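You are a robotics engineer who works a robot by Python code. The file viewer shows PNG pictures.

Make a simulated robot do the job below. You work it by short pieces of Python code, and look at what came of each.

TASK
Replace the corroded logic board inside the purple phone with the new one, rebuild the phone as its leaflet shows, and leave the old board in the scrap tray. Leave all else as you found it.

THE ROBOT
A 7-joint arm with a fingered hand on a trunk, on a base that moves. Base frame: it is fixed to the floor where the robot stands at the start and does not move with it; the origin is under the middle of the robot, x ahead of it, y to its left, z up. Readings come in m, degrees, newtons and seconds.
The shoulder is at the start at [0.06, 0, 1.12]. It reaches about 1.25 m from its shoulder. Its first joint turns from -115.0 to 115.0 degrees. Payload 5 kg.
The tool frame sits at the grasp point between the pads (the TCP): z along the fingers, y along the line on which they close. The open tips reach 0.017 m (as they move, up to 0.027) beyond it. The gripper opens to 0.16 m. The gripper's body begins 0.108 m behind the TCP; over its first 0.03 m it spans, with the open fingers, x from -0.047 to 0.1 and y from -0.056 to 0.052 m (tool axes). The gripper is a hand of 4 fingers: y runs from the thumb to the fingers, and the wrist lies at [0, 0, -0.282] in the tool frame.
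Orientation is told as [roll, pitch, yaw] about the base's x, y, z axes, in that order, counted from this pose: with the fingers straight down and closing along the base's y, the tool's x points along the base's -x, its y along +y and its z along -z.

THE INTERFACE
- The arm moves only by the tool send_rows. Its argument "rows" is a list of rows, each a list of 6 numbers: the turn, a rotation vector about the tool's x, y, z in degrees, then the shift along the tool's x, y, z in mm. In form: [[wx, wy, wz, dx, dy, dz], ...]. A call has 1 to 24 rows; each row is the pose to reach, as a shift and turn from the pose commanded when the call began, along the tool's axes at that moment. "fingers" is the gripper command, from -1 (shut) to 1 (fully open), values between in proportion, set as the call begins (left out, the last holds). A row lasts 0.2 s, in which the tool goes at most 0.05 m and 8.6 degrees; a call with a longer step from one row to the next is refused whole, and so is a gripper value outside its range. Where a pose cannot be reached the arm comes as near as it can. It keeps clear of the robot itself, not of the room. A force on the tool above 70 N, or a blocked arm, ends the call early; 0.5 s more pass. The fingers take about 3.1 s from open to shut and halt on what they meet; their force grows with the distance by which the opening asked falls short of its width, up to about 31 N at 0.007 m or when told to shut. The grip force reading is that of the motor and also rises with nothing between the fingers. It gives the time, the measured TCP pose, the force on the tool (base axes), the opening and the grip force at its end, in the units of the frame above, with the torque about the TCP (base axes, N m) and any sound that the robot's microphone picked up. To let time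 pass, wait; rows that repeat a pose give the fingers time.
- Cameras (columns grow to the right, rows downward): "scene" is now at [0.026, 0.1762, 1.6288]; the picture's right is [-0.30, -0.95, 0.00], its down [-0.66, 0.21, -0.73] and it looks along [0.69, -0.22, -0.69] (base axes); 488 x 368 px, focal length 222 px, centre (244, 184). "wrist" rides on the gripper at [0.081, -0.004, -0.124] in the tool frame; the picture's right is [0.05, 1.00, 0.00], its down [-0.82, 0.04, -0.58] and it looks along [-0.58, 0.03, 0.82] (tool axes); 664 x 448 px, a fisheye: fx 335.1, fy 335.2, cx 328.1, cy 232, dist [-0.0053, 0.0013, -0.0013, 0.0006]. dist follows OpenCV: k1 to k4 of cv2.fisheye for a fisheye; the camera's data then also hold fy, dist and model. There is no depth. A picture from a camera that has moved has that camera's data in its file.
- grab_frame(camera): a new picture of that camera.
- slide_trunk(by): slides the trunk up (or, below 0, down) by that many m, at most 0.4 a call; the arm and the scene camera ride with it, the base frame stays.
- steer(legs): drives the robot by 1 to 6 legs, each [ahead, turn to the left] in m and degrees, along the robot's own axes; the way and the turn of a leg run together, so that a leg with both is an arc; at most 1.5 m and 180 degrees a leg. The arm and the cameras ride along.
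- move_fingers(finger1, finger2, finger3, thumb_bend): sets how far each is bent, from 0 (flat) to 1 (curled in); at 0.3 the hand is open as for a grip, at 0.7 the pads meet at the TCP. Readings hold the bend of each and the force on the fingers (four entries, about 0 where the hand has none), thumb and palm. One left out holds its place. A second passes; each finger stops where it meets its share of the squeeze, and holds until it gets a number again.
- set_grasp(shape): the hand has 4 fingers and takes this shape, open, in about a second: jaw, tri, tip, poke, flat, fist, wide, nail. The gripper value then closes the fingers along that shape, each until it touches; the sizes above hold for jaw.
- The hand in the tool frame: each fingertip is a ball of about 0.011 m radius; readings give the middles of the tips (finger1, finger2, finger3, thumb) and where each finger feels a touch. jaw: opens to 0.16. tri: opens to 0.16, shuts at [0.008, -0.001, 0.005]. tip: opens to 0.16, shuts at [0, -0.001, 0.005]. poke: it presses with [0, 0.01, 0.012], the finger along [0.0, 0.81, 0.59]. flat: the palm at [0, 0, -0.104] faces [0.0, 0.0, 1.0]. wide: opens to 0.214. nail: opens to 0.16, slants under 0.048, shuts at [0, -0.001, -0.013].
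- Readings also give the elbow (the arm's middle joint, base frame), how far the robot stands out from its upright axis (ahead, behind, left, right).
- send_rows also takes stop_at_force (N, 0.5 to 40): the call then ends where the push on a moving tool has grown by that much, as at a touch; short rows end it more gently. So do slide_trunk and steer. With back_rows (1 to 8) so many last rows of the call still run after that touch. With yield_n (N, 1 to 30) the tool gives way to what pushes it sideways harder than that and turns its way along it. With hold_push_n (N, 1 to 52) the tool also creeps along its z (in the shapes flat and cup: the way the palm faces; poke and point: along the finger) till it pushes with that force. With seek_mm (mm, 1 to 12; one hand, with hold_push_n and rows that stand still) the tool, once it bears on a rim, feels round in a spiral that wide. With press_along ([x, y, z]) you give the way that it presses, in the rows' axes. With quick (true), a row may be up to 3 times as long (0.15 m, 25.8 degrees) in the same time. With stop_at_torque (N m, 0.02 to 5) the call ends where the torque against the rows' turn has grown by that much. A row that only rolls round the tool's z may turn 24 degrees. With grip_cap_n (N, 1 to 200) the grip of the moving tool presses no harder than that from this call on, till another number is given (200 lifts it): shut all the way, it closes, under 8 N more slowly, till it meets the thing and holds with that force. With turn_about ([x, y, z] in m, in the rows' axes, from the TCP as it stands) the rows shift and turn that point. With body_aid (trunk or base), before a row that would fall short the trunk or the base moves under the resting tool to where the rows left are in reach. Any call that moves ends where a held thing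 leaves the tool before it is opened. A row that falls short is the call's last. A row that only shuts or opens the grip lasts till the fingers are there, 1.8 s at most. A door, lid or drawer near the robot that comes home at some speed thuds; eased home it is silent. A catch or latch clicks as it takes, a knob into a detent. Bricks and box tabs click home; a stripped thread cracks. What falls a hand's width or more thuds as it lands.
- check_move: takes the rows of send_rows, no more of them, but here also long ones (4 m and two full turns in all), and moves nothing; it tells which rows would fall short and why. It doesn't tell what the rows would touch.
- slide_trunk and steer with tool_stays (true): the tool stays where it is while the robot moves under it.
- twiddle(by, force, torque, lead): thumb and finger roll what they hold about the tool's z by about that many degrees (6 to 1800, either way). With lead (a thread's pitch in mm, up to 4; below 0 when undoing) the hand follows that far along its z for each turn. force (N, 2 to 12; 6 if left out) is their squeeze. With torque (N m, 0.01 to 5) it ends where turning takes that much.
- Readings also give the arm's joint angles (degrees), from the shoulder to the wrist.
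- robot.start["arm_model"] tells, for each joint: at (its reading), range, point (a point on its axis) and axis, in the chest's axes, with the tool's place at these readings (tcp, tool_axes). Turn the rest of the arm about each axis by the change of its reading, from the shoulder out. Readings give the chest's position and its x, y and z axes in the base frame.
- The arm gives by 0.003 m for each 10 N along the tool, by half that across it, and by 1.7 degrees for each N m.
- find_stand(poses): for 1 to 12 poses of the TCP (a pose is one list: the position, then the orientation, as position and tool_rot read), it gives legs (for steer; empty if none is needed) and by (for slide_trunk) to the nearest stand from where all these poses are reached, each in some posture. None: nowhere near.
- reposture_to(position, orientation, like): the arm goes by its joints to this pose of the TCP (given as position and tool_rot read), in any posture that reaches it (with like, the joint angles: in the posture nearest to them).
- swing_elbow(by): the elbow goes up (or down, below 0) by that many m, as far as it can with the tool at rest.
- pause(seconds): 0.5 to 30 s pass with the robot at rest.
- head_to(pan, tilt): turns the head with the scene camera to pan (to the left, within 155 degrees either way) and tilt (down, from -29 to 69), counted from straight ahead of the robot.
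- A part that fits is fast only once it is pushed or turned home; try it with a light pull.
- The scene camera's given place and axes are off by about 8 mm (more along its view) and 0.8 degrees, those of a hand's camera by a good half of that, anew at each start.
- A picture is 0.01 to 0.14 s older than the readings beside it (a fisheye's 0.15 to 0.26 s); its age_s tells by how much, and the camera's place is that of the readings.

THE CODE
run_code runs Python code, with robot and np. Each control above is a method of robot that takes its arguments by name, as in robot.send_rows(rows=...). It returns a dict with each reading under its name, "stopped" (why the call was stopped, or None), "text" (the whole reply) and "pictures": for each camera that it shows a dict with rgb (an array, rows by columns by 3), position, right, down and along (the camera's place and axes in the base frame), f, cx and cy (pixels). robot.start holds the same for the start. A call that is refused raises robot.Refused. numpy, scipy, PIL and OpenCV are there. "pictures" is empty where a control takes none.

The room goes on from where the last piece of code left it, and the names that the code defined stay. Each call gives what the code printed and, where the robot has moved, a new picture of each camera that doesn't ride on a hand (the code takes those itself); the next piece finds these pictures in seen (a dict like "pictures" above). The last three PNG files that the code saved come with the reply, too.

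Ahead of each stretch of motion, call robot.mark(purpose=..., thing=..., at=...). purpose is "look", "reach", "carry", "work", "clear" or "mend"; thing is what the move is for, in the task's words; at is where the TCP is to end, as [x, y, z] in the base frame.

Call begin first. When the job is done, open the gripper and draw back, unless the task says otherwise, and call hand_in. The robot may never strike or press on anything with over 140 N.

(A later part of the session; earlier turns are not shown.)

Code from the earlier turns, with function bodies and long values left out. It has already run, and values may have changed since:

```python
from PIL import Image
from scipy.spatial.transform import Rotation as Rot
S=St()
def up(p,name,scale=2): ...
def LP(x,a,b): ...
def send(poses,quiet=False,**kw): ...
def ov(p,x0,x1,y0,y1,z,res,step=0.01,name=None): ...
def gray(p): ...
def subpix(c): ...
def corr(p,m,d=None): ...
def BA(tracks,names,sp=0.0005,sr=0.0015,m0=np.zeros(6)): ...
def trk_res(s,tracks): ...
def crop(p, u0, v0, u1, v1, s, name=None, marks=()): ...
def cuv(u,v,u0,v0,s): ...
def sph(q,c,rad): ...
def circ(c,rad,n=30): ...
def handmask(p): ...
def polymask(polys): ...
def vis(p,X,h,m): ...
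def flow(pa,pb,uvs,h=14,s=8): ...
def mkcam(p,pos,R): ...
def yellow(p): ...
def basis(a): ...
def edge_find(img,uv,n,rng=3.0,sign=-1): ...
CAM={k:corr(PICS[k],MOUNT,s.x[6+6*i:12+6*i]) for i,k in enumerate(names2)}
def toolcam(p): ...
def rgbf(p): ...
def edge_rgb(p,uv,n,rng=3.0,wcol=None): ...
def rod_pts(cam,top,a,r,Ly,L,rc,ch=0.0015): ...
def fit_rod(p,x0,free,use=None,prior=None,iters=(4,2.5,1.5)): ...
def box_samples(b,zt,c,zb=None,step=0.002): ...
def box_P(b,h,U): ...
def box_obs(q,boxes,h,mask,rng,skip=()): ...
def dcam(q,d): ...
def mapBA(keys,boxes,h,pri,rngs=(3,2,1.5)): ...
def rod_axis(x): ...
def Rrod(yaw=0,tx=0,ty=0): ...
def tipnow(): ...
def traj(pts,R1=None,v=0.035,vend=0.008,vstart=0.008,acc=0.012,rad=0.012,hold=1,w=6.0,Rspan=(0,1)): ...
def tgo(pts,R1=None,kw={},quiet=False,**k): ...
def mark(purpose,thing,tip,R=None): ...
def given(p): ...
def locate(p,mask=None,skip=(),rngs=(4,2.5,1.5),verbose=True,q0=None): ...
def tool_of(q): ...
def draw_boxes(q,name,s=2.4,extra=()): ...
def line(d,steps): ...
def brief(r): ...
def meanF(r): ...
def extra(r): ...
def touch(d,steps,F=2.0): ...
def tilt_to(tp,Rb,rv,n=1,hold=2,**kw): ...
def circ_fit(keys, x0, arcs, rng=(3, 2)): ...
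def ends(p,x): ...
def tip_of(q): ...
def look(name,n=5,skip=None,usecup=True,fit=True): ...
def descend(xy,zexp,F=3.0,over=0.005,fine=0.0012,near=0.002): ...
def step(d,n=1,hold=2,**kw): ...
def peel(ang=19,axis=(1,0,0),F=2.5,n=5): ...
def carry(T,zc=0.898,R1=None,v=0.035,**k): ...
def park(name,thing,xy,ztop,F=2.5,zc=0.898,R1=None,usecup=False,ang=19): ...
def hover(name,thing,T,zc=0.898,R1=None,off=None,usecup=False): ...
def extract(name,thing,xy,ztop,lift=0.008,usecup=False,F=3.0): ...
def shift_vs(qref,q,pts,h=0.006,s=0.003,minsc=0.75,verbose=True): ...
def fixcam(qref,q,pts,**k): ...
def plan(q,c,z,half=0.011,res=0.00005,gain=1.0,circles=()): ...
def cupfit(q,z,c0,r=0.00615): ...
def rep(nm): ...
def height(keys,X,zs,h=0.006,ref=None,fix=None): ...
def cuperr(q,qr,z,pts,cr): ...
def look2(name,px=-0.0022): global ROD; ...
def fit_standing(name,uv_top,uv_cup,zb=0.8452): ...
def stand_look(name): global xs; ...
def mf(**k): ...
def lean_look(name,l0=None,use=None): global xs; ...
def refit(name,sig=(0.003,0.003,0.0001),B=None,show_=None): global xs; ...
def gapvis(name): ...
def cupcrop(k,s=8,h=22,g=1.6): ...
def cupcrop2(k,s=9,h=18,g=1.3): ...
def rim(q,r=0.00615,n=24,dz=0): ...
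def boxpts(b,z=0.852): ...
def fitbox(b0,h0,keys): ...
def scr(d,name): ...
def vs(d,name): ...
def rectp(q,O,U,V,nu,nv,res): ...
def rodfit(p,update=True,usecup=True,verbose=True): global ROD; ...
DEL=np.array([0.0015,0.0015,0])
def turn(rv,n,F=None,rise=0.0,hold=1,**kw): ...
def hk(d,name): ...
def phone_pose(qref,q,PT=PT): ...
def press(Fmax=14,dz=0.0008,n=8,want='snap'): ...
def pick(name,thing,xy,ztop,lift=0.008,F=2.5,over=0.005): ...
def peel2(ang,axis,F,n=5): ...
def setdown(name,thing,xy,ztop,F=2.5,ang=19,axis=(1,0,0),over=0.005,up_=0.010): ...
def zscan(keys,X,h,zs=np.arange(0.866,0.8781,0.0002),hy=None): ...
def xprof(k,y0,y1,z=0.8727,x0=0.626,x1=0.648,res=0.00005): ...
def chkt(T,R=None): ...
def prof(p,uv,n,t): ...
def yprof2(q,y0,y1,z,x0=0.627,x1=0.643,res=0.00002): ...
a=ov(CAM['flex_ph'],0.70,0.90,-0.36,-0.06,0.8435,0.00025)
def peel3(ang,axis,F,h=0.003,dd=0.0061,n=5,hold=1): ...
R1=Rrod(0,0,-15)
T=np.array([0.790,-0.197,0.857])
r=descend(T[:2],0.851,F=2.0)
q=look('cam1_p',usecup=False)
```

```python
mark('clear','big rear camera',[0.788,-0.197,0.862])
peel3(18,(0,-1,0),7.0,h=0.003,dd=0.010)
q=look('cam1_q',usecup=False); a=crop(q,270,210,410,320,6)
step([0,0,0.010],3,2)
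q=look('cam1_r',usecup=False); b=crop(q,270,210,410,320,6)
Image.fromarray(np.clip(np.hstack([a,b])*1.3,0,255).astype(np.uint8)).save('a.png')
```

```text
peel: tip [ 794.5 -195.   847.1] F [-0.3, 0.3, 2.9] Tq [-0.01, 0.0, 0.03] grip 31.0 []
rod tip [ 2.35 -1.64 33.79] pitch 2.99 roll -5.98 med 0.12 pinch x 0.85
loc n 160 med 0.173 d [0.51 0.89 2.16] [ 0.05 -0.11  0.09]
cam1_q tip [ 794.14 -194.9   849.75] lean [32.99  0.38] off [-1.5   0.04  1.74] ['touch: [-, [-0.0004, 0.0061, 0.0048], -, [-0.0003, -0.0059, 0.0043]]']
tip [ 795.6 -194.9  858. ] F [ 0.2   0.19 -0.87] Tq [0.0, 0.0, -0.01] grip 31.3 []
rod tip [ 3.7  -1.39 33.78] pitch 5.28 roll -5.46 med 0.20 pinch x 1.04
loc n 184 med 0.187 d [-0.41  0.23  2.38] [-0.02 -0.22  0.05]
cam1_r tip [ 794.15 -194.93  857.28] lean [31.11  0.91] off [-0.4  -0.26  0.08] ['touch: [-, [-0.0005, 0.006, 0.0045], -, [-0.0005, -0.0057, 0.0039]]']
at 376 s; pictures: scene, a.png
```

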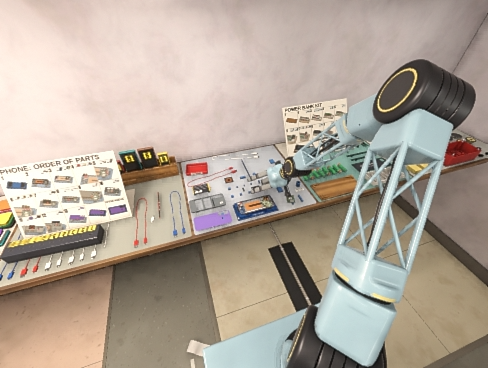

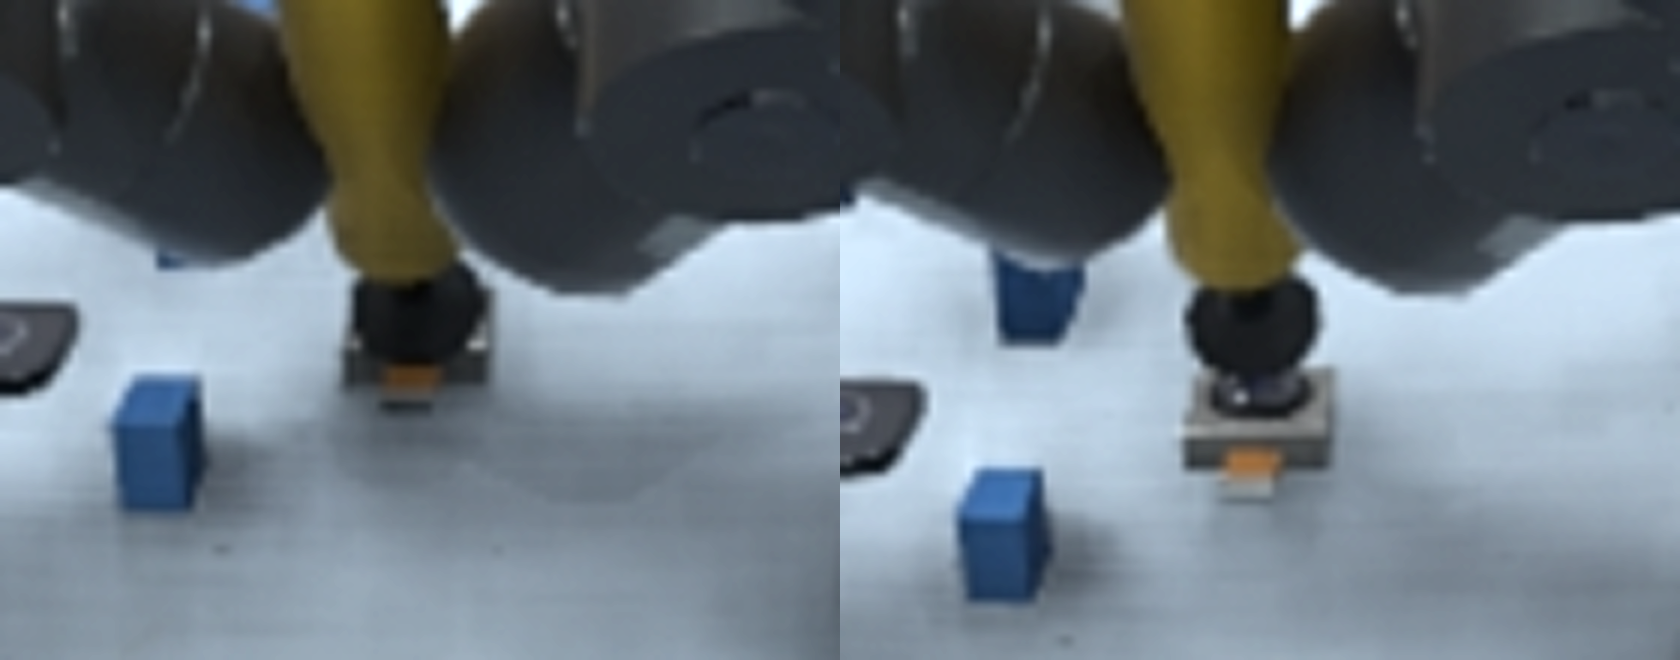

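```python
def hover(name,thing,T,zc=0.898,R1=None,off=None,usecup=False,hold=2):
    R1=Rrod() if R1 is None else R1
    if off is not None: S.off=np.array(off,float)
    mark('reach',thing,T,R1); carry(T,zc,R1,hold=hold); return look(name,usecup=usecup)
q=hover('cam2_h','yellow rear camera',[0.6908,-0.1416,0.882],zc=0.888,off=(-0.0012,-0.0012,0.002))
up(q,'b.png',2)
S.off=0.5*(S.off+np.array([-0.0012,-0.0012,0.002]))
r=pick('cam2','yellow rear camera',(0.6908,-0.1416),0.874,lift=0.009,F=2.5)
```

```text
rod tip [ 3.91 -1.49 33.79] pitch 5.48 roll -5.49 med 0.21 pinch x 1.16
loc n 196 med 0.191 d [-0.13 -2.72  0.82] [ 0.09 -0.17  0.32]
cam2_h tip [ 691.81 -141.89  879.38] lean [-0.2   0.25] off [ 0.02 -1.39 -0.57] ['touch: [-, [0.0002, 0.0062, 0.0048], -, [0.0003, -0.007, 0.0047]]']
descend: stopped in row 5:  of 8 tip [ 691.4 -140.3  872.6] F [-0.7, -0.9, 0.1] 31.4 []
rod tip [ 3.98 -1.47 33.79] pitch 5.75 roll -5.45 med 0.17 pinch x 1.09
loc n 186 med 0.19 d [-0.09 -2.67  1.3 ] [ 0.16 -0.28  0.44]
cam2_c tip [ 690.9  -141.93  873.81] lean [-0.33  0.34] off [-0.42 -1.65  1.21] ['touch: [-, [0.0007, 0.0061, 0.0051], -, [-0.0001, -0.0063, 0.0046]]']
lift F [ 0.2 -0.4 -0.3] ['heard: pop']
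rod tip [ 3.84 -1.31 33.81] pitch 5.41 roll -5.36 med 0.18 pinch x 1.12
loc n 191 med 0.147 d [-0.57 -3.32  0.48] [ 0.13 -0.2   0.37]
cam2_o tip [ 690.66 -141.41  883.15] lean [-0.09  0.44] off [-0.81 -1.29  1.55] ['touch: [-, [0.0002, 0.0066, 0.0051], -, [-0.0004, -0.0056, 0.0041]]']
at 382 s; pictures: scene, b.png, a.png
```

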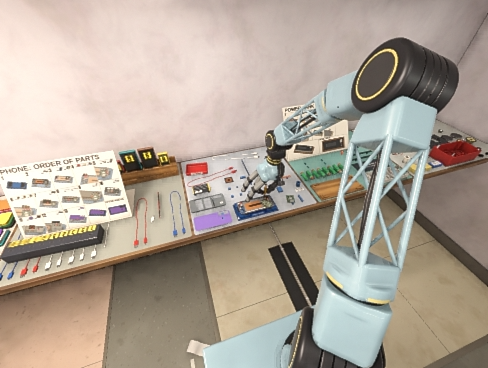

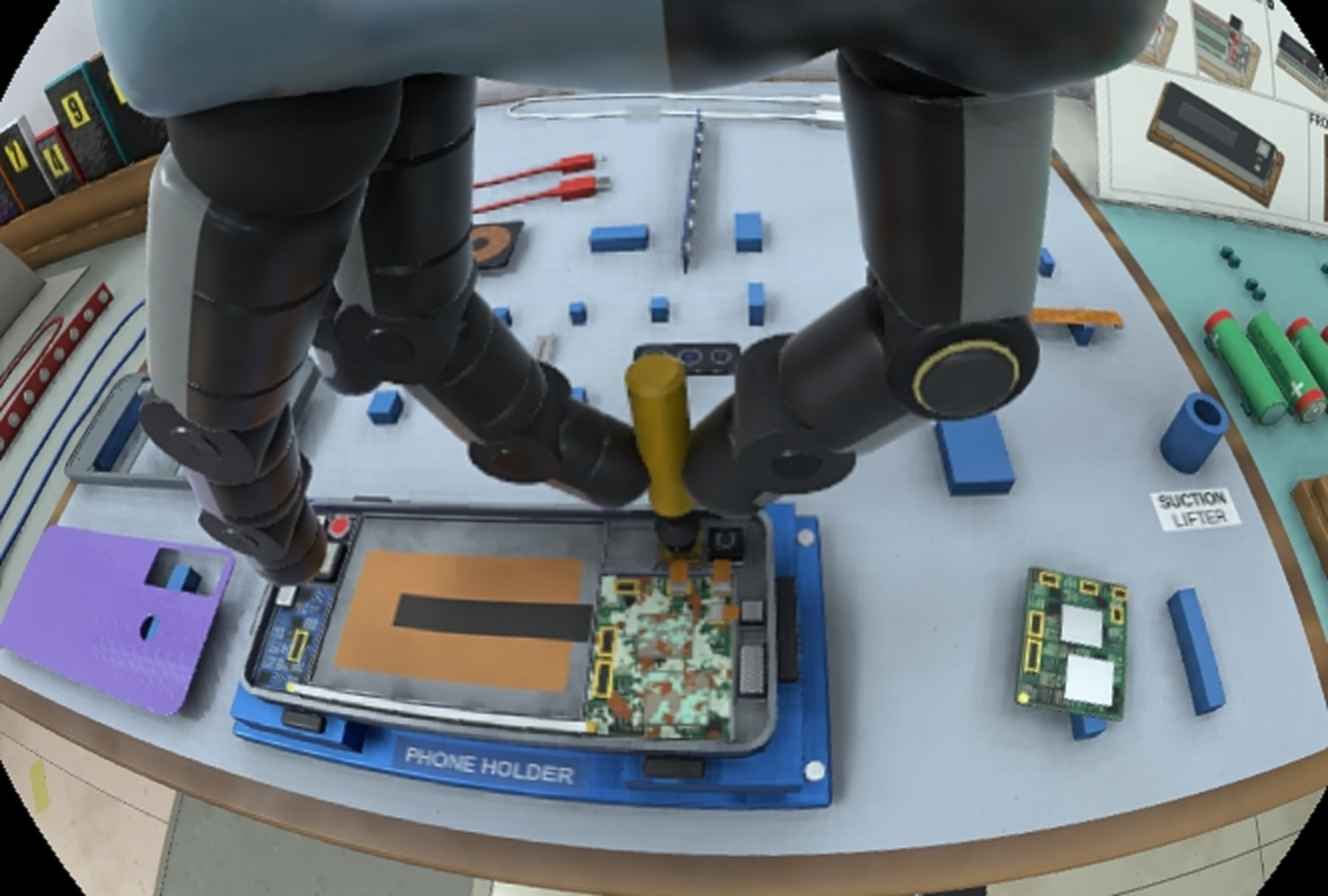

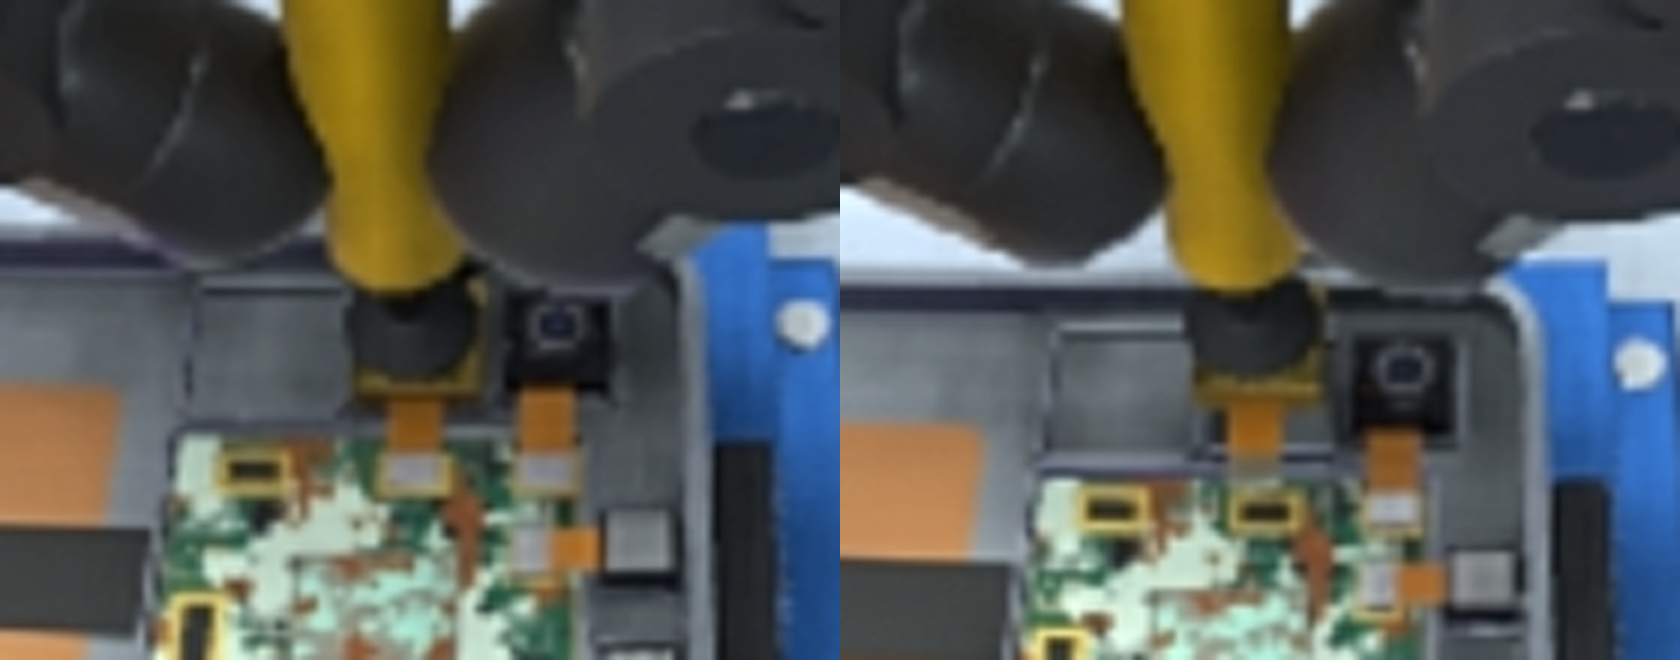

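```python
def parkcam(name,thing,xy,F=7.0,a0=13,a1=17):
    R1=Rrod(0,0,-a0); S.off=np.array([-0.001,-0.0008,0.0017]); T=np.array([xy[0],xy[1],0.857])
    mark('carry',thing,[xy[0],xy[1],0.8505],R1)
    r=carry(T,0.888,R1,hold=0)
    r=descend(T[:2],0.8505,F=2.0)
    q=look(name+'_p',usecup=False); a=crop(q,270,210,410,320,4)
    mark('clear',thing,[xy[0],xy[1],0.860])
    peel3(a1,(0,-1,0),F,h=0.003,dd=0.010)
    q=look(name+'_q',usecup=False); b=crop(q,270,210,410,320,4)
    step([0,0,0.010],3,1)
    q=look(name+'_r',usecup=False); c=crop(q,270,210,410,320,4)
    Image.fromarray(np.clip(np.hstack([a,b,c])*1.3,0,255).astype(np.uint8)).save('a.png')
parkcam('cam2','yellow rear camera',(0.789,-0.219))
```

```text
descend: stopped in row 6:  of 8 tip [ 790.  -218.2  847.7] F [0.6, 0.6, 1.5] 30.5 []
rod tip [ 4.05 -1.43 33.81] pitch 5.76 roll -5.49 med 0.17 pinch x 1.16
loc n 176 med 0.142 d [-0.67 -0.16  0.73] [-0.2  -0.2   0.11]
cam2_p tip [ 789.3  -218.64  850.2 ] lean [12.53 -0.07] off [-0.49 -0.33  2.55] ['touch: [-, [0.0, 0.0068, 0.0052], -, [-0.0004, -0.0059, 0.0042]]']
peel: tip [ 791.  -217.9  846.7] F [-1.1, 0.1, 4.3] Tq [-0.03, -0.06, -0.04] grip 30.4 []
rod tip [ 2.62 -1.44 33.79] pitch 3.33 roll -5.68 med 0.16 pinch x 0.95
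loc n 166 med 0.18 d [1.05 0.22 3.12] [-0.01 -0.15  0.1 ]
cam2_q tip [ 792.08 -217.52  849.87] lean [30.36 -0.37] off [-0.12  0.43  2.36] ['touch: [-, [-0.0005, 0.0065, 0.0049], -, [0.0001, -0.006, 0.0037]]']
tip [ 792.2 -218.   857.5] F [ 0.    0.3  -0.58] Tq [-0.01, 0.01, 0.0] grip 31.2 []
rod tip [ 3.68 -1.3  33.79] pitch 5.08 roll -5.28 med 0.18 pinch x 1.13
loc n 178 med 0.153 d [ 0.58 -0.39 -0.8 ] [ 0.02 -0.18  0.16]
cam2_r tip [ 791.72 -217.32  855.  ] lean [28.93  0.02] off [ 0.4   0.48 -1.9 ] ['touch: [-, [0.0, 0.0059, 0.0048], -, [0.0001, -0.0058, 0.004]]']
at 388 s; pictures: scene, a.png
```

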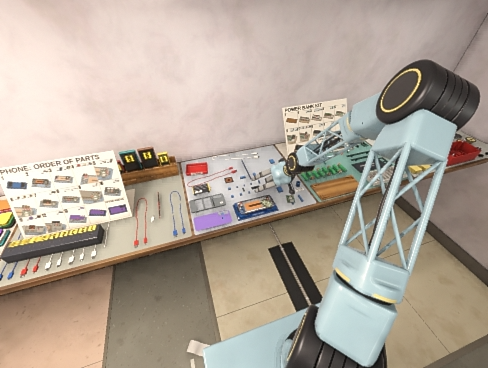

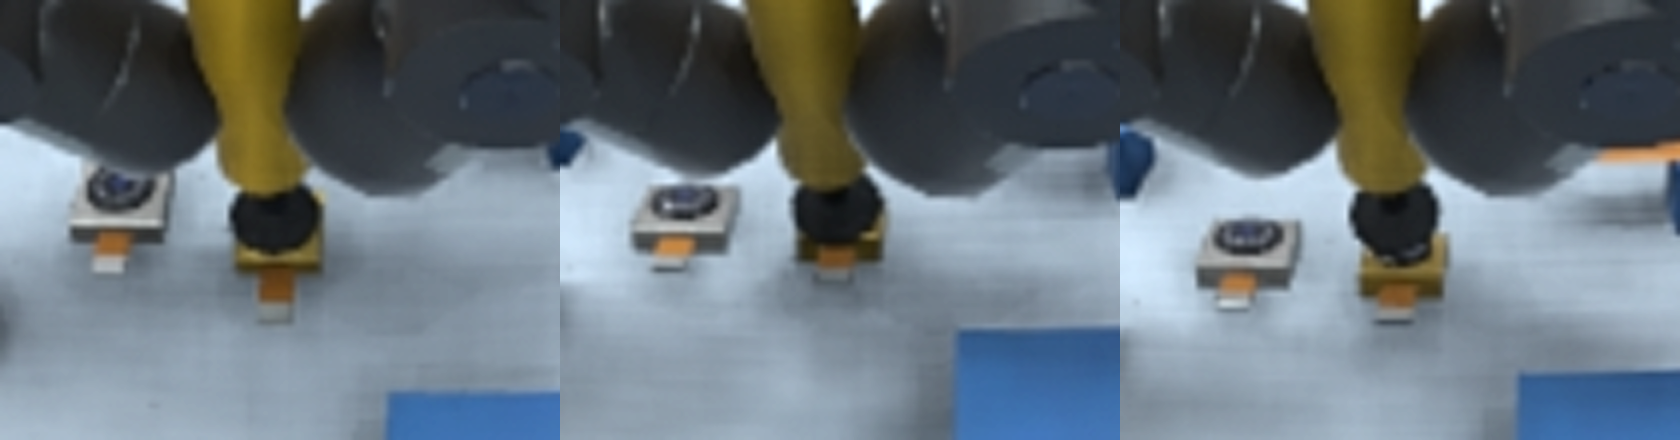

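```python
q=hover('cam3_h','black rear camera',[0.6908,-0.1547,0.8835],zc=0.888,off=(-0.0006,-0.0014,0.001))
up(q,'b.png',2)
S.off=0.5*(S.off+np.array([-0.0006,-0.0014,0.0016]))
r=pick('cam3','black rear camera',(0.6908,-0.1547),0.8738,lift=0.009,F=2.5)
```

```text
rod tip [ 3.82 -1.44 33.81] pitch 5.24 roll -5.43 med 0.11 pinch x 1.19
loc n 175 med 0.134 d [ 0.66 -3.7  -0.27] [ 0.13 -0.18  0.38]
cam3_h tip [ 691.84 -154.06  880.88] lean [-0.01  0.16] off [ 0.58 -0.62 -1.58] ['touch: [-, [-0.0005, 0.0058, 0.005], -, [-0.0001, -0.006, 0.004]]']
descend: stopped in row 5:  of 8 tip [ 690.8 -153.7  872.1] F [1.5, -0.7, 1.0] 30.5 []
rod tip [ 3.95 -1.4  33.8 ] pitch 5.45 roll -5.44 med 0.13 pinch x 1.21
loc n 156 med 0.177 d [ 0.88 -3.66  1.16] [ 0.09 -0.23  0.24]
cam3_c tip [ 690.77 -154.38  873.99] lean [-0.29  0.16] off [ 0.08 -0.73  1.9 ] ['touch: [-, [0.0004, 0.0058, 0.0047], -, [-0.0002, -0.0059, 0.0045]]']
lift F [ 0.1  0.3 -0.6] []
rod tip [ 3.91 -1.42 33.8 ] pitch 5.40 roll -5.40 med 0.10 pinch x 1.20
loc n 175 med 0.145 d [ 0.22 -3.07  0.18] [ 0.12 -0.18  0.3 ]
cam3_o tip [ 690.39 -155.28  883.11] lean [-0.18  0.18] off [-0.33 -1.61  2.02] ['touch: [-, [0.0001, 0.0062, 0.0051], -, [0.0005, -0.0056, 0.004]]']
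at 394 s; pictures: scene, b.png, a.png
```

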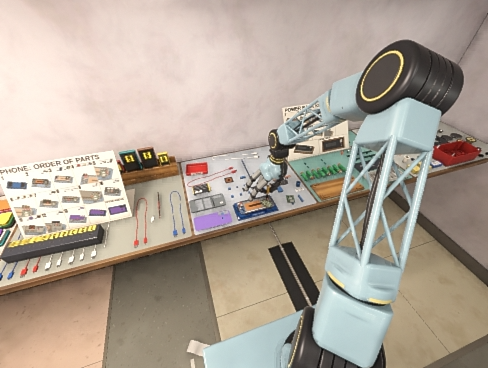

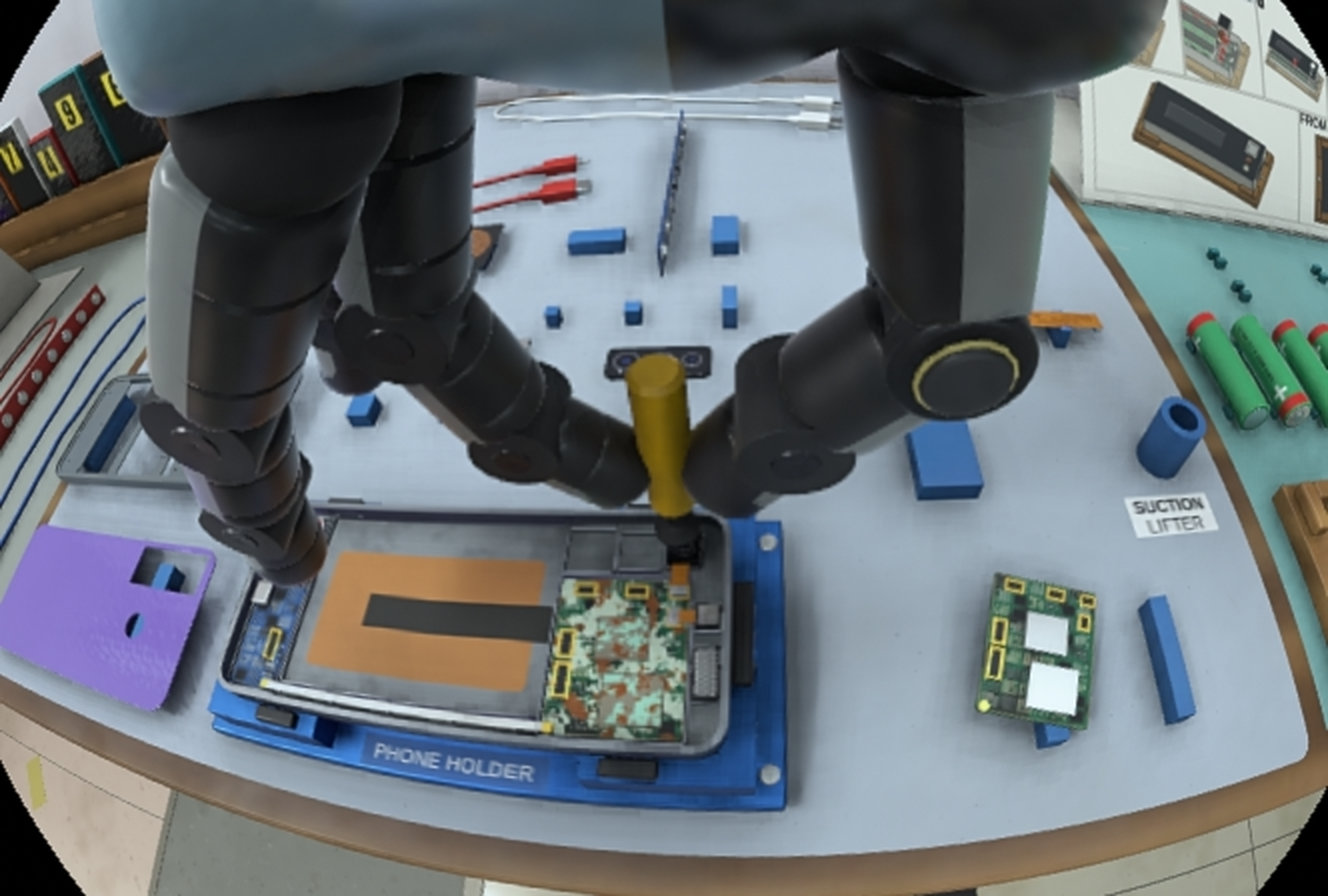

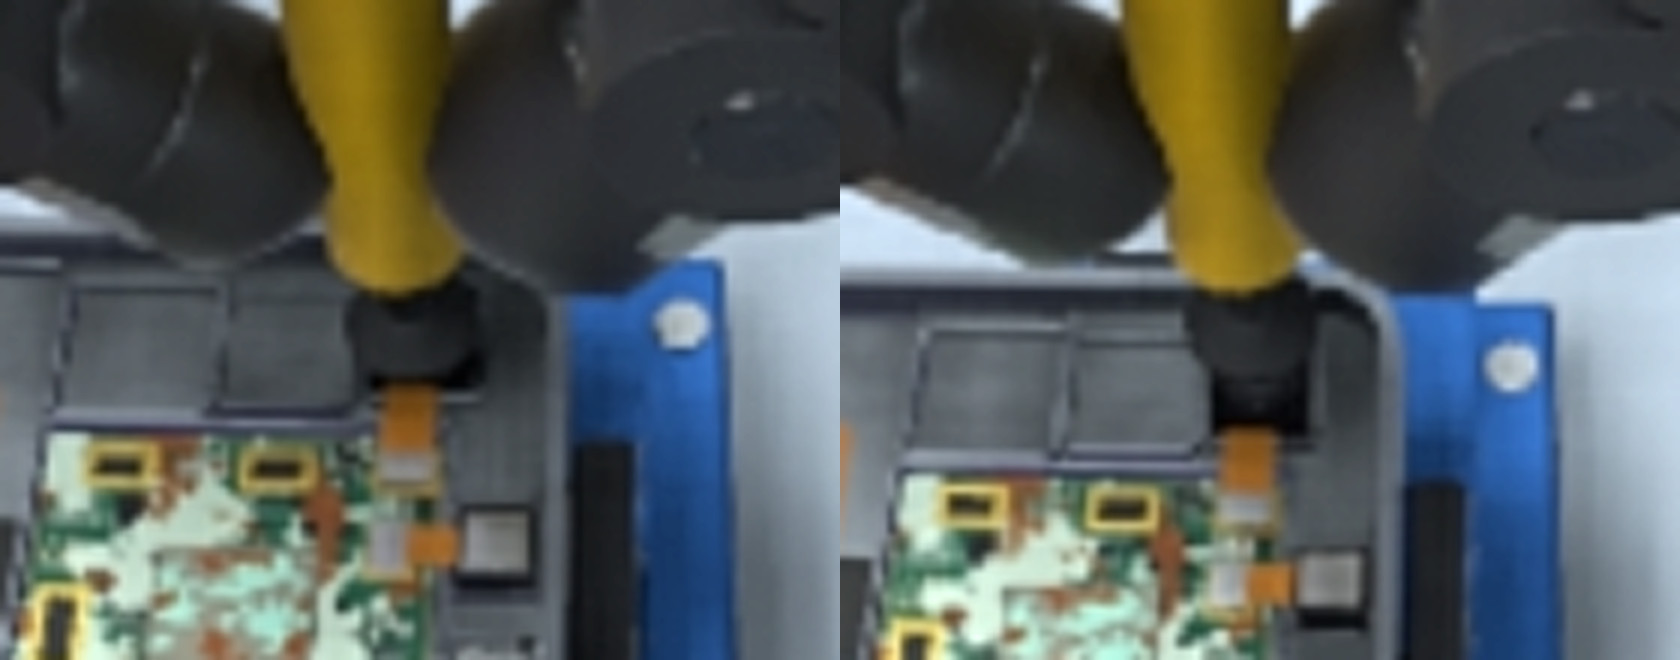

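```python
mark('mend','black rear camera',[0.6908,-0.1547,0.883])
r=descend((0.6910,-0.1547),0.874,F=3.0)
r=step([0,0,-0.0015],1,2)
q=look('cam3b_c',usecup=False); a=crop(q,270,210,410,320,6)
r=step([0,0,0.004],3,2)
q=look('cam3b_o',usecup=False); b=crop(q,270,210,410,320,6)
Image.fromarray(np.clip(np.hstack([a,b])*1.3,0,255).astype(np.uint8)).save('a.png')
```

```text
descend: stopped in row 7:  of 8 tip [ 691.3 -153.1  873.4] F [-0.1, -0.5, 1.7] 30.7 []
tip [ 691.3 -153.1  871.9] F [-0.01 -0.41  4.37] Tq [-0.04, -0.02, 0.05] grip 31.3 []
rod tip [ 3.84 -1.57 33.8 ] pitch 5.83 roll -6.12 med 0.12 pinch x 0.90
loc n 159 med 0.161 d [ 0.22 -2.68  1.5 ] [ 0.17 -0.14  0.33]
cam3b_c tip [ 691.19 -154.12  873.54] lean [-0.59 -0.52] off [-0.21 -0.88  1.65] ['touch: [-, [-0.0006, 0.0057, 0.0046], -, [-0.0001, -0.0066, 0.0044]]']
tip [ 691.4 -153.2  875.9] F [ 0.18 -0.08 -0.35] Tq [-0.01, 0.0, 0.0] grip 31.2 []
rod tip [ 3.77 -1.55 33.81] pitch 5.28 roll -5.87 med 0.19 pinch x 1.12
loc n 168 med 0.17 d [ 0.86 -2.11  1.69] [ 0.12 -0.18  0.31]
cam3b_o tip [ 692.08 -154.87  875.97] lean [-0.13 -0.26] off [ 0.61 -1.65  0.09] ['touch: [-, [-0.0003, 0.0058, 0.0052], -, [0.0, -0.0065, 0.0046]]']
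at 398 s; pictures: scene, a.png
```

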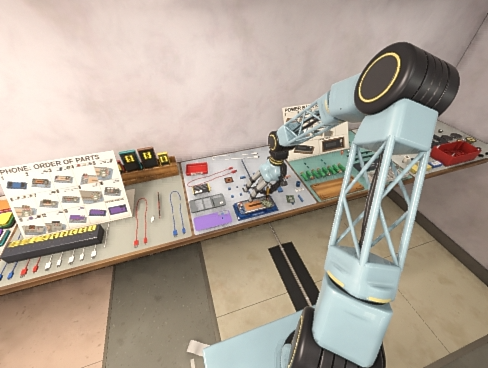

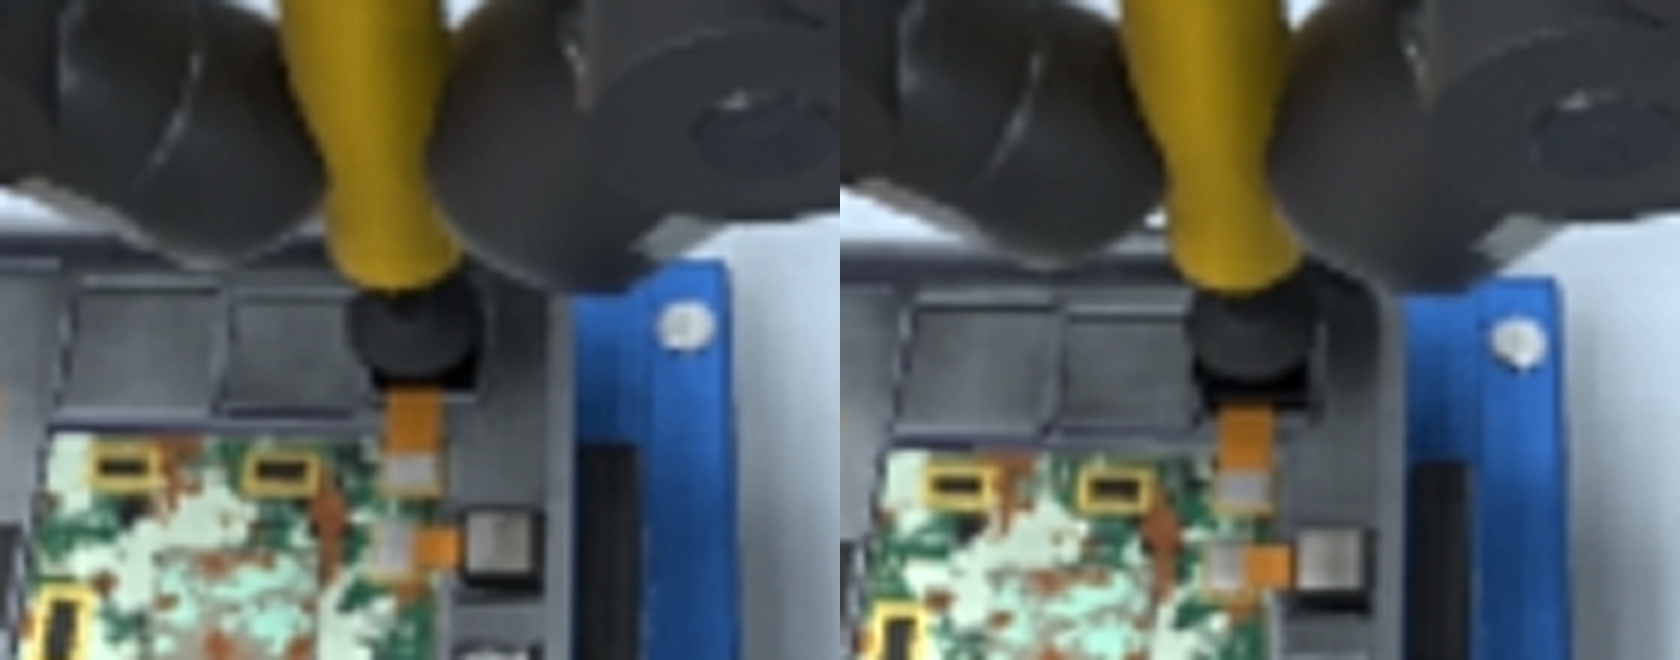

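```python
print(S.last['clock'], np.round(tipnow()*1000,1))
BP=[(0.6765,-0.1535,0.8718,0.003),(0.668,-0.1625,0.8725,0.004),(0.668,-0.1525,0.8718,0.003),(0.660,-0.138,0.8712,0.006),(0.651,-0.162,0.871,0.005)]
ref=CAM['cam1_h']; ims=[]
for k in ['cam1_h','cam1_o','cam2_c','cam2_o','cam3_c','cam3b_c']:
    q=fixcam(ref,CAM[k],BP) if k!='cam1_h' else ref
    print(k,np.round(q['tipw']*1000,2))
    im=plan(q,(0.691,-0.1547),0.874,half=0.009,res=0.00004,gain=2.2,circles=[((0.691,-0.1547),0.00345),((0.691,-0.1547),0.00615)])
    ims.append(im)
n=min(i.shape[0] for i in ims); ims=[i[:n,:n] for i in ims]
Image.fromarray(np.vstack([np.hstack(ims[:3]),np.hstack(ims[3:])])).save('a.png')
ims=[plan(CAM[k],CAM[k]['tipw'],CAM[k]['tipw'][2],half=0.009,res=0.00004,gain=1.5,circles=[(CAM[k]['tipw'],0.003),(CAM[k]['tipw'],0.00615)]) for k in ['brk_c','cam2_c','b2','lens_c','sens_c','mid_o']]
n=min(i.shape[0] for i in ims); ims=[i[:n,:n] for i in ims]
Image.fromarray(np.vstack([np.hstack(ims[:3]),np.hstack(ims[3:])])).save('b.png')
```

```text
397.6 [ 691.5 -153.2  875.9]
cam1_h [ 688.01 -124.48  884.47]
cam1_o [ 690.97 -125.79  882.82]
cam2_c [ 691.1  -141.37  873.81]
cam2_o [ 690.48 -141.05  883.15]
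cam3_c [ 690.86 -154.    873.99]
cam3b_c [ 691.32 -153.81  873.54]
at 398 s; pictures: a.png, b.png
```

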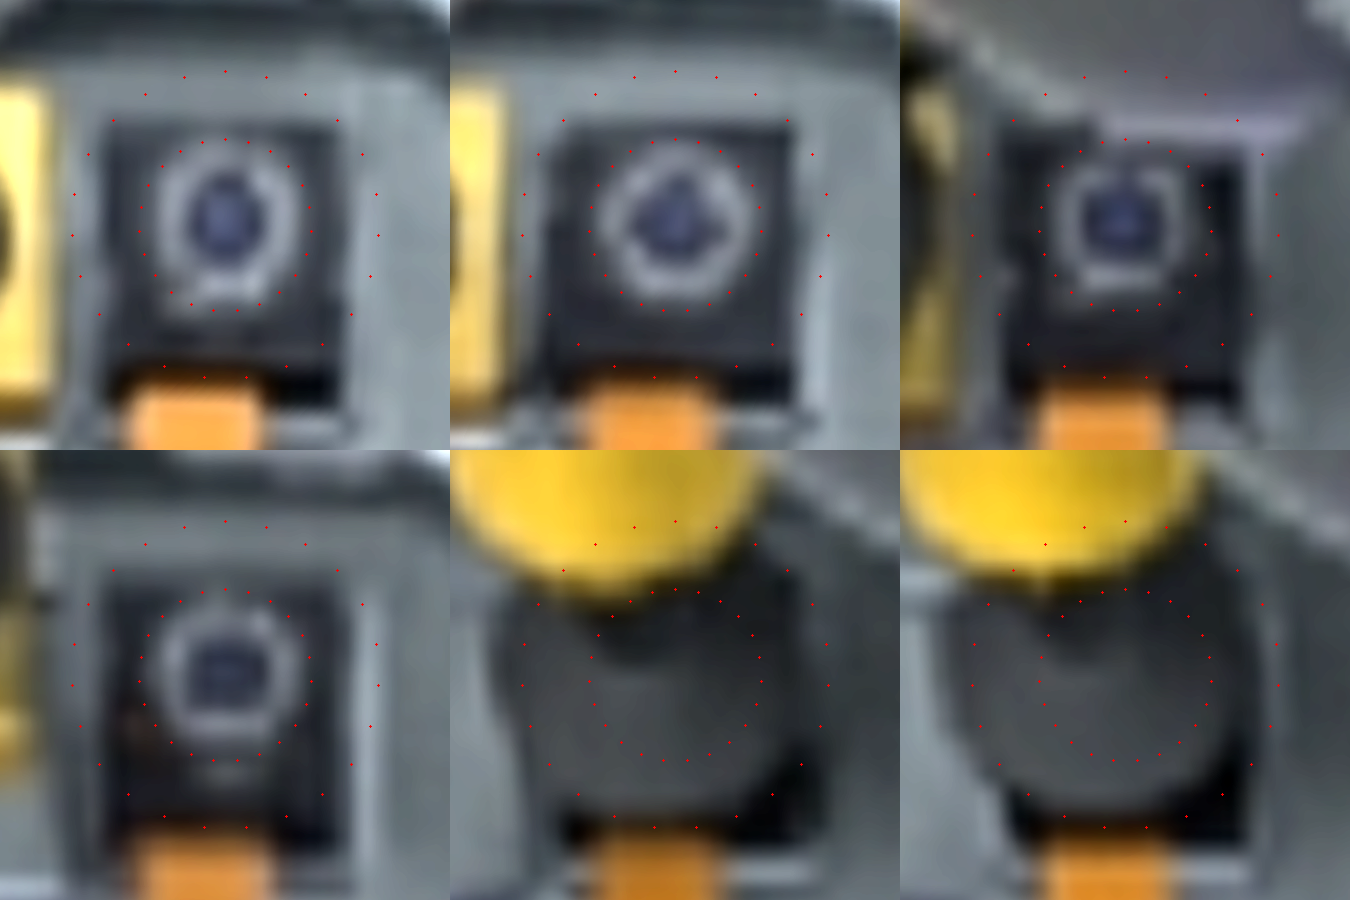

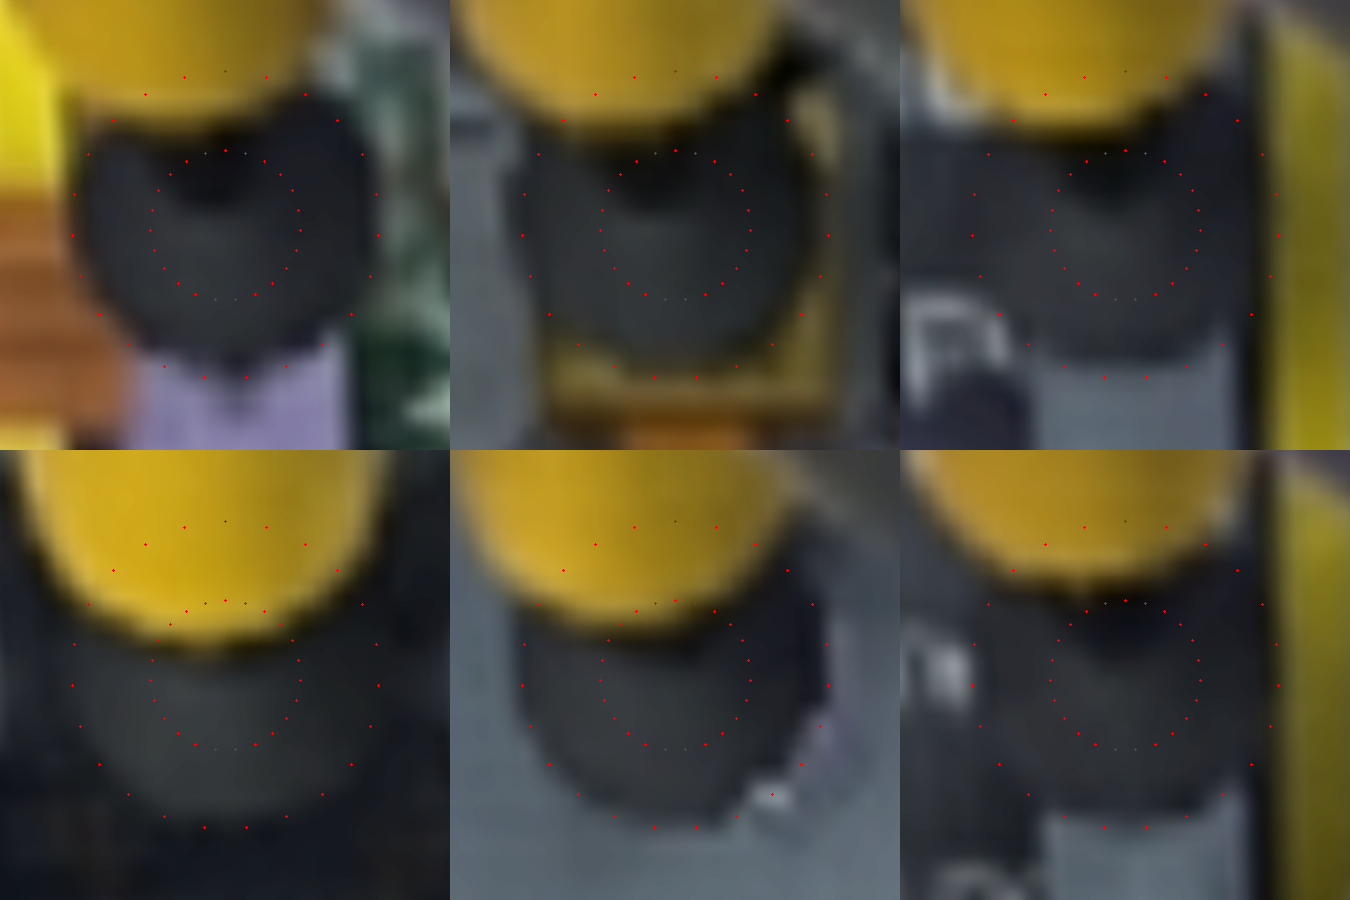

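```python
mark('mend','black rear camera',[0.6908,-0.1552,0.883])
pts=[[0.6908,-0.1544,0.8765],[0.6908,-0.1544,0.8755],[0.6908,-0.1544,0.8745],[0.6908,-0.1544,0.8735],[0.6908,-0.1544,0.8725],[0.6908,-0.1544,0.8715],[0.6908,-0.1544,0.8705],[0.6908,-0.1544,0.8695]]
r=send([(np.array(t)-S.R@S.tip,S.R) for t in pts],stop_at_force=3.0,quiet=True)
if r['stopped']: S.p[:2]=(np.array(pts[-1])-S.R@S.tip)[:2]
print(r['stopped'],r['force'],tipnow())
q=look('cam3c_c',usecup=False); q2=fixcam(ref,q,BP); print(q2['tipw'])
Image.fromarray(plan(q2,(0.6912,-0.1547),0.874,half=0.009,res=0.00003,gain=2.2,circles=[((0.6912,-0.1547),0.00345),((0.6912,-0.1547),0.00615)])).save('a.png')
r=step([0,0,0.003],2,2)
```

```text
stopped in row 6: the force on the tool changed by as much as was asked; the commanded pose now lies on the row's line, as far along as the tool got [0.0, 0.1, 1.4] [ 0.6908 -0.1544  0.8716]
rod tip [ 3.83 -1.58 33.79] pitch 5.56 roll -5.98 med 0.19 pinch x 1.04
loc n 164 med 0.164 d [-0.58 -2.13  1.2 ] [ 0.15 -0.16  0.36]
cam3c_c tip [ 691.18 -154.81  873.77] lean [-0.36 -0.4 ] off [ 0.45 -0.39  2.17] ['touch: [-, [0.0002, 0.0065, 0.0049], -, [-0.0003, -0.0063, 0.0039]]']
[ 0.6913 -0.1545  0.8738]
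tip [ 690.7 -154.4  874.6] F [ 0.06  0.12 -0.52] Tq [0.02, 0.01, 0.0] grip 30.5 []
at 400 s; pictures: scene, a.png
```

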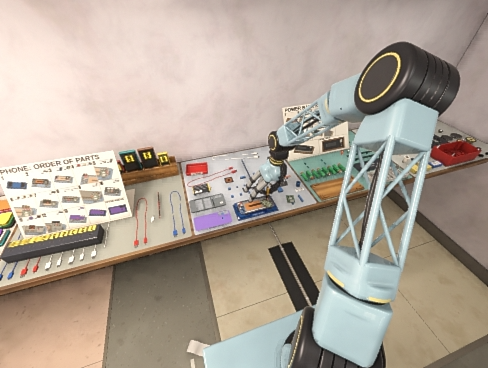

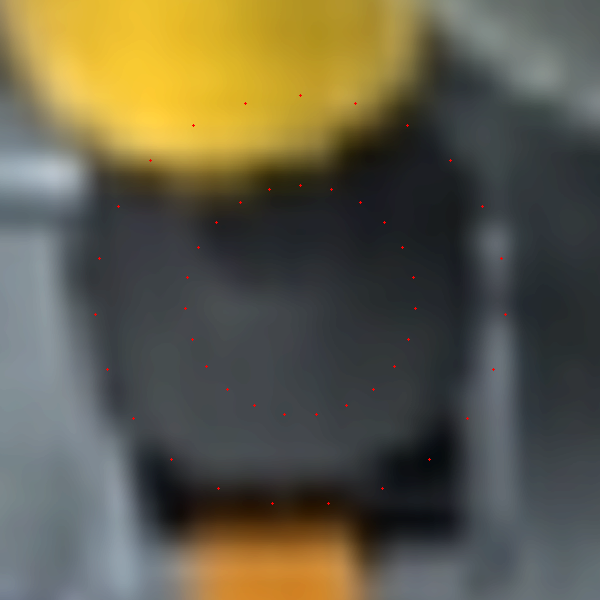

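```python
def touch_at(xy,z0,z1,F=3.0,dz=0.001):
    pts=[[xy[0],xy[1],z] for z in np.r_[z0,np.arange(z0,z1,-dz)]]
    r=send([(np.array(t)-S.R@S.tip,S.R) for t in pts],stop_at_force=F,quiet=True)
    if r['stopped']: S.p[:2]=(np.array(pts[-1])-S.R@S.tip)[:2]
    print(r['stopped'] and r['stopped'][:18],r['force'],np.round(tipnow()*1000,1),[e for e in extra(r) if 'heard' in e]); return r
r=touch_at((0.6903,-0.1555),0.8752,0.869)
q=look('cam3d_c',usecup=False); q2=fixcam(ref,q,BP); print(q2['tipw'])
Image.fromarray(plan(q2,(0.6912,-0.1547),0.874,half=0.009,res=0.00003,gain=2.2,circles=[((0.6912,-0.1547),0.00345),((0.6912,-0.1547),0.00615)])).save('a.png')
r=step([0,0,0.003],2,2)
```

```text
None [0.1, -0.7, 1.8] [ 690.3 -155.5  869.2] []
rod tip [ 3.72 -1.54 33.8 ] pitch 5.23 roll -5.85 med 0.11 pinch x 1.09
loc n 165 med 0.18 d [ 1.17 -3.1  -0.06] [ 0.06 -0.18  0.41]
cam3d_c tip [ 691.09 -156.88  873.81] lean [-0.05 -0.22] off [ 0.68 -1.42  4.62] ['touch: [-, [-0.0004, 0.0062, 0.0048], -, [-0.0001, -0.006, 0.0035]]']
[ 0.6911 -0.1564  0.8738]
tip [ 690.4 -155.5  872.2] F [ 0.37  0.   -0.49] Tq [0.0, -0.01, 0.02] grip 30.5 []
at 403 s; pictures: scene, a.png
```

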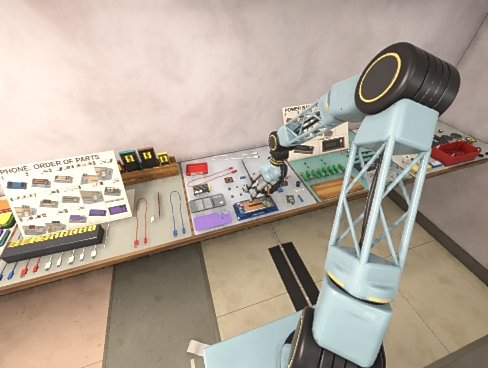

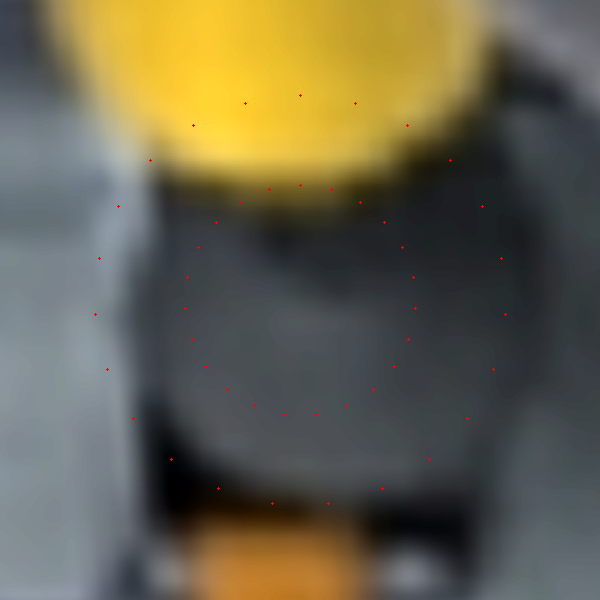

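```python
p0=S.p.copy()
ps_=[(p0+[0,0,-0.0015],S.R),(p0+[0,0,-0.0025],S.R)]+[(p0+[0,y,-0.0028],S.R) for y in (0.0,0.0005,0.001,0.0015,0.002,0.0025,0.003,0.003)]
r=send(ps_,quiet=True); print(r['force'],extra(r))
q=look('cam3e_c',usecup=False); q2=fixcam(ref,q,BP); print(q2['tipw'])
Image.fromarray(plan(q2,(0.6912,-0.1547),0.874,half=0.009,res=0.00003,gain=2.2,circles=[((0.6912,-0.1547),0.00345),((0.6912,-0.1547),0.00615)])).save('a.png')
```

```text
[0.5, -1.6, 4.2] []
rod tip [ 3.58 -1.76 33.76] pitch 5.18 roll -6.54 med 0.17 pinch x 0.98
loc n 161 med 0.161 d [ 0.07 -3.01  0.36] [ 0.16 -0.25  0.23]
cam3e_c tip [ 691.28 -154.43  873.78] lean [ 0.03 -1.06] off [ 0.72 -1.75  4.35] ['touch: [-, [0.0005, 0.0065, 0.0048], -, [0.0001, -0.0064, 0.0039]]']
[ 0.691  -0.1543  0.8738]
at 405 s; pictures: scene, a.png
```

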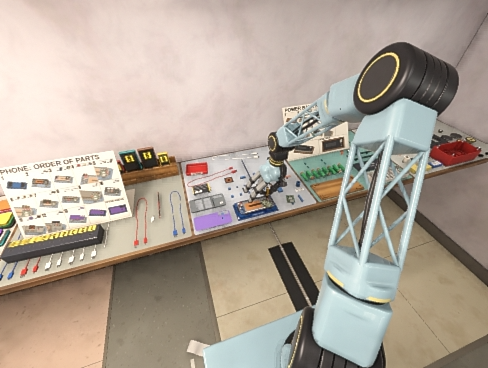

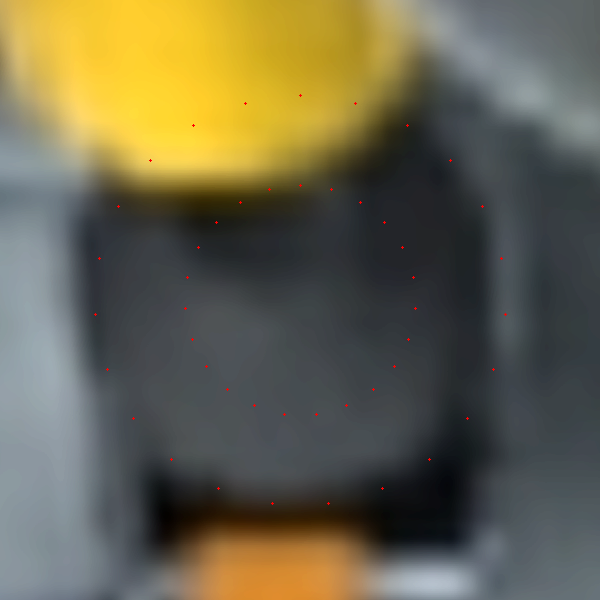

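```python
ps_=line([0,-0.001,0.009],[1,1,1,1,1.5,2]); r=send(ps_+[ps_[-1]]*2,quiet=True); print('lift F',np.round(meanF(r),1),extra(r))
q=look('cam3e_o',usecup=False); crop(q,270,210,410,320,6,name='a.png');
```

```text
lift F [-0.5  0.2 -0.5] []
rod tip [ 3.8  -1.5  33.79] pitch 5.39 roll -5.82 med 0.19 pinch x 1.10
loc n 171 med 0.185 d [-0.68 -3.6   0.06] [ 0.19 -0.43  0.44]
cam3e_o tip [ 689.79 -155.42  880.54] lean [-0.06 -0.14] off [-0.54 -2.    2.14] ['touch: [-, [0.0, 0.0067, 0.0044], -, [-0.0002, -0.0059, 0.0037]]']
at 407 s; pictures: scene, a.png
```

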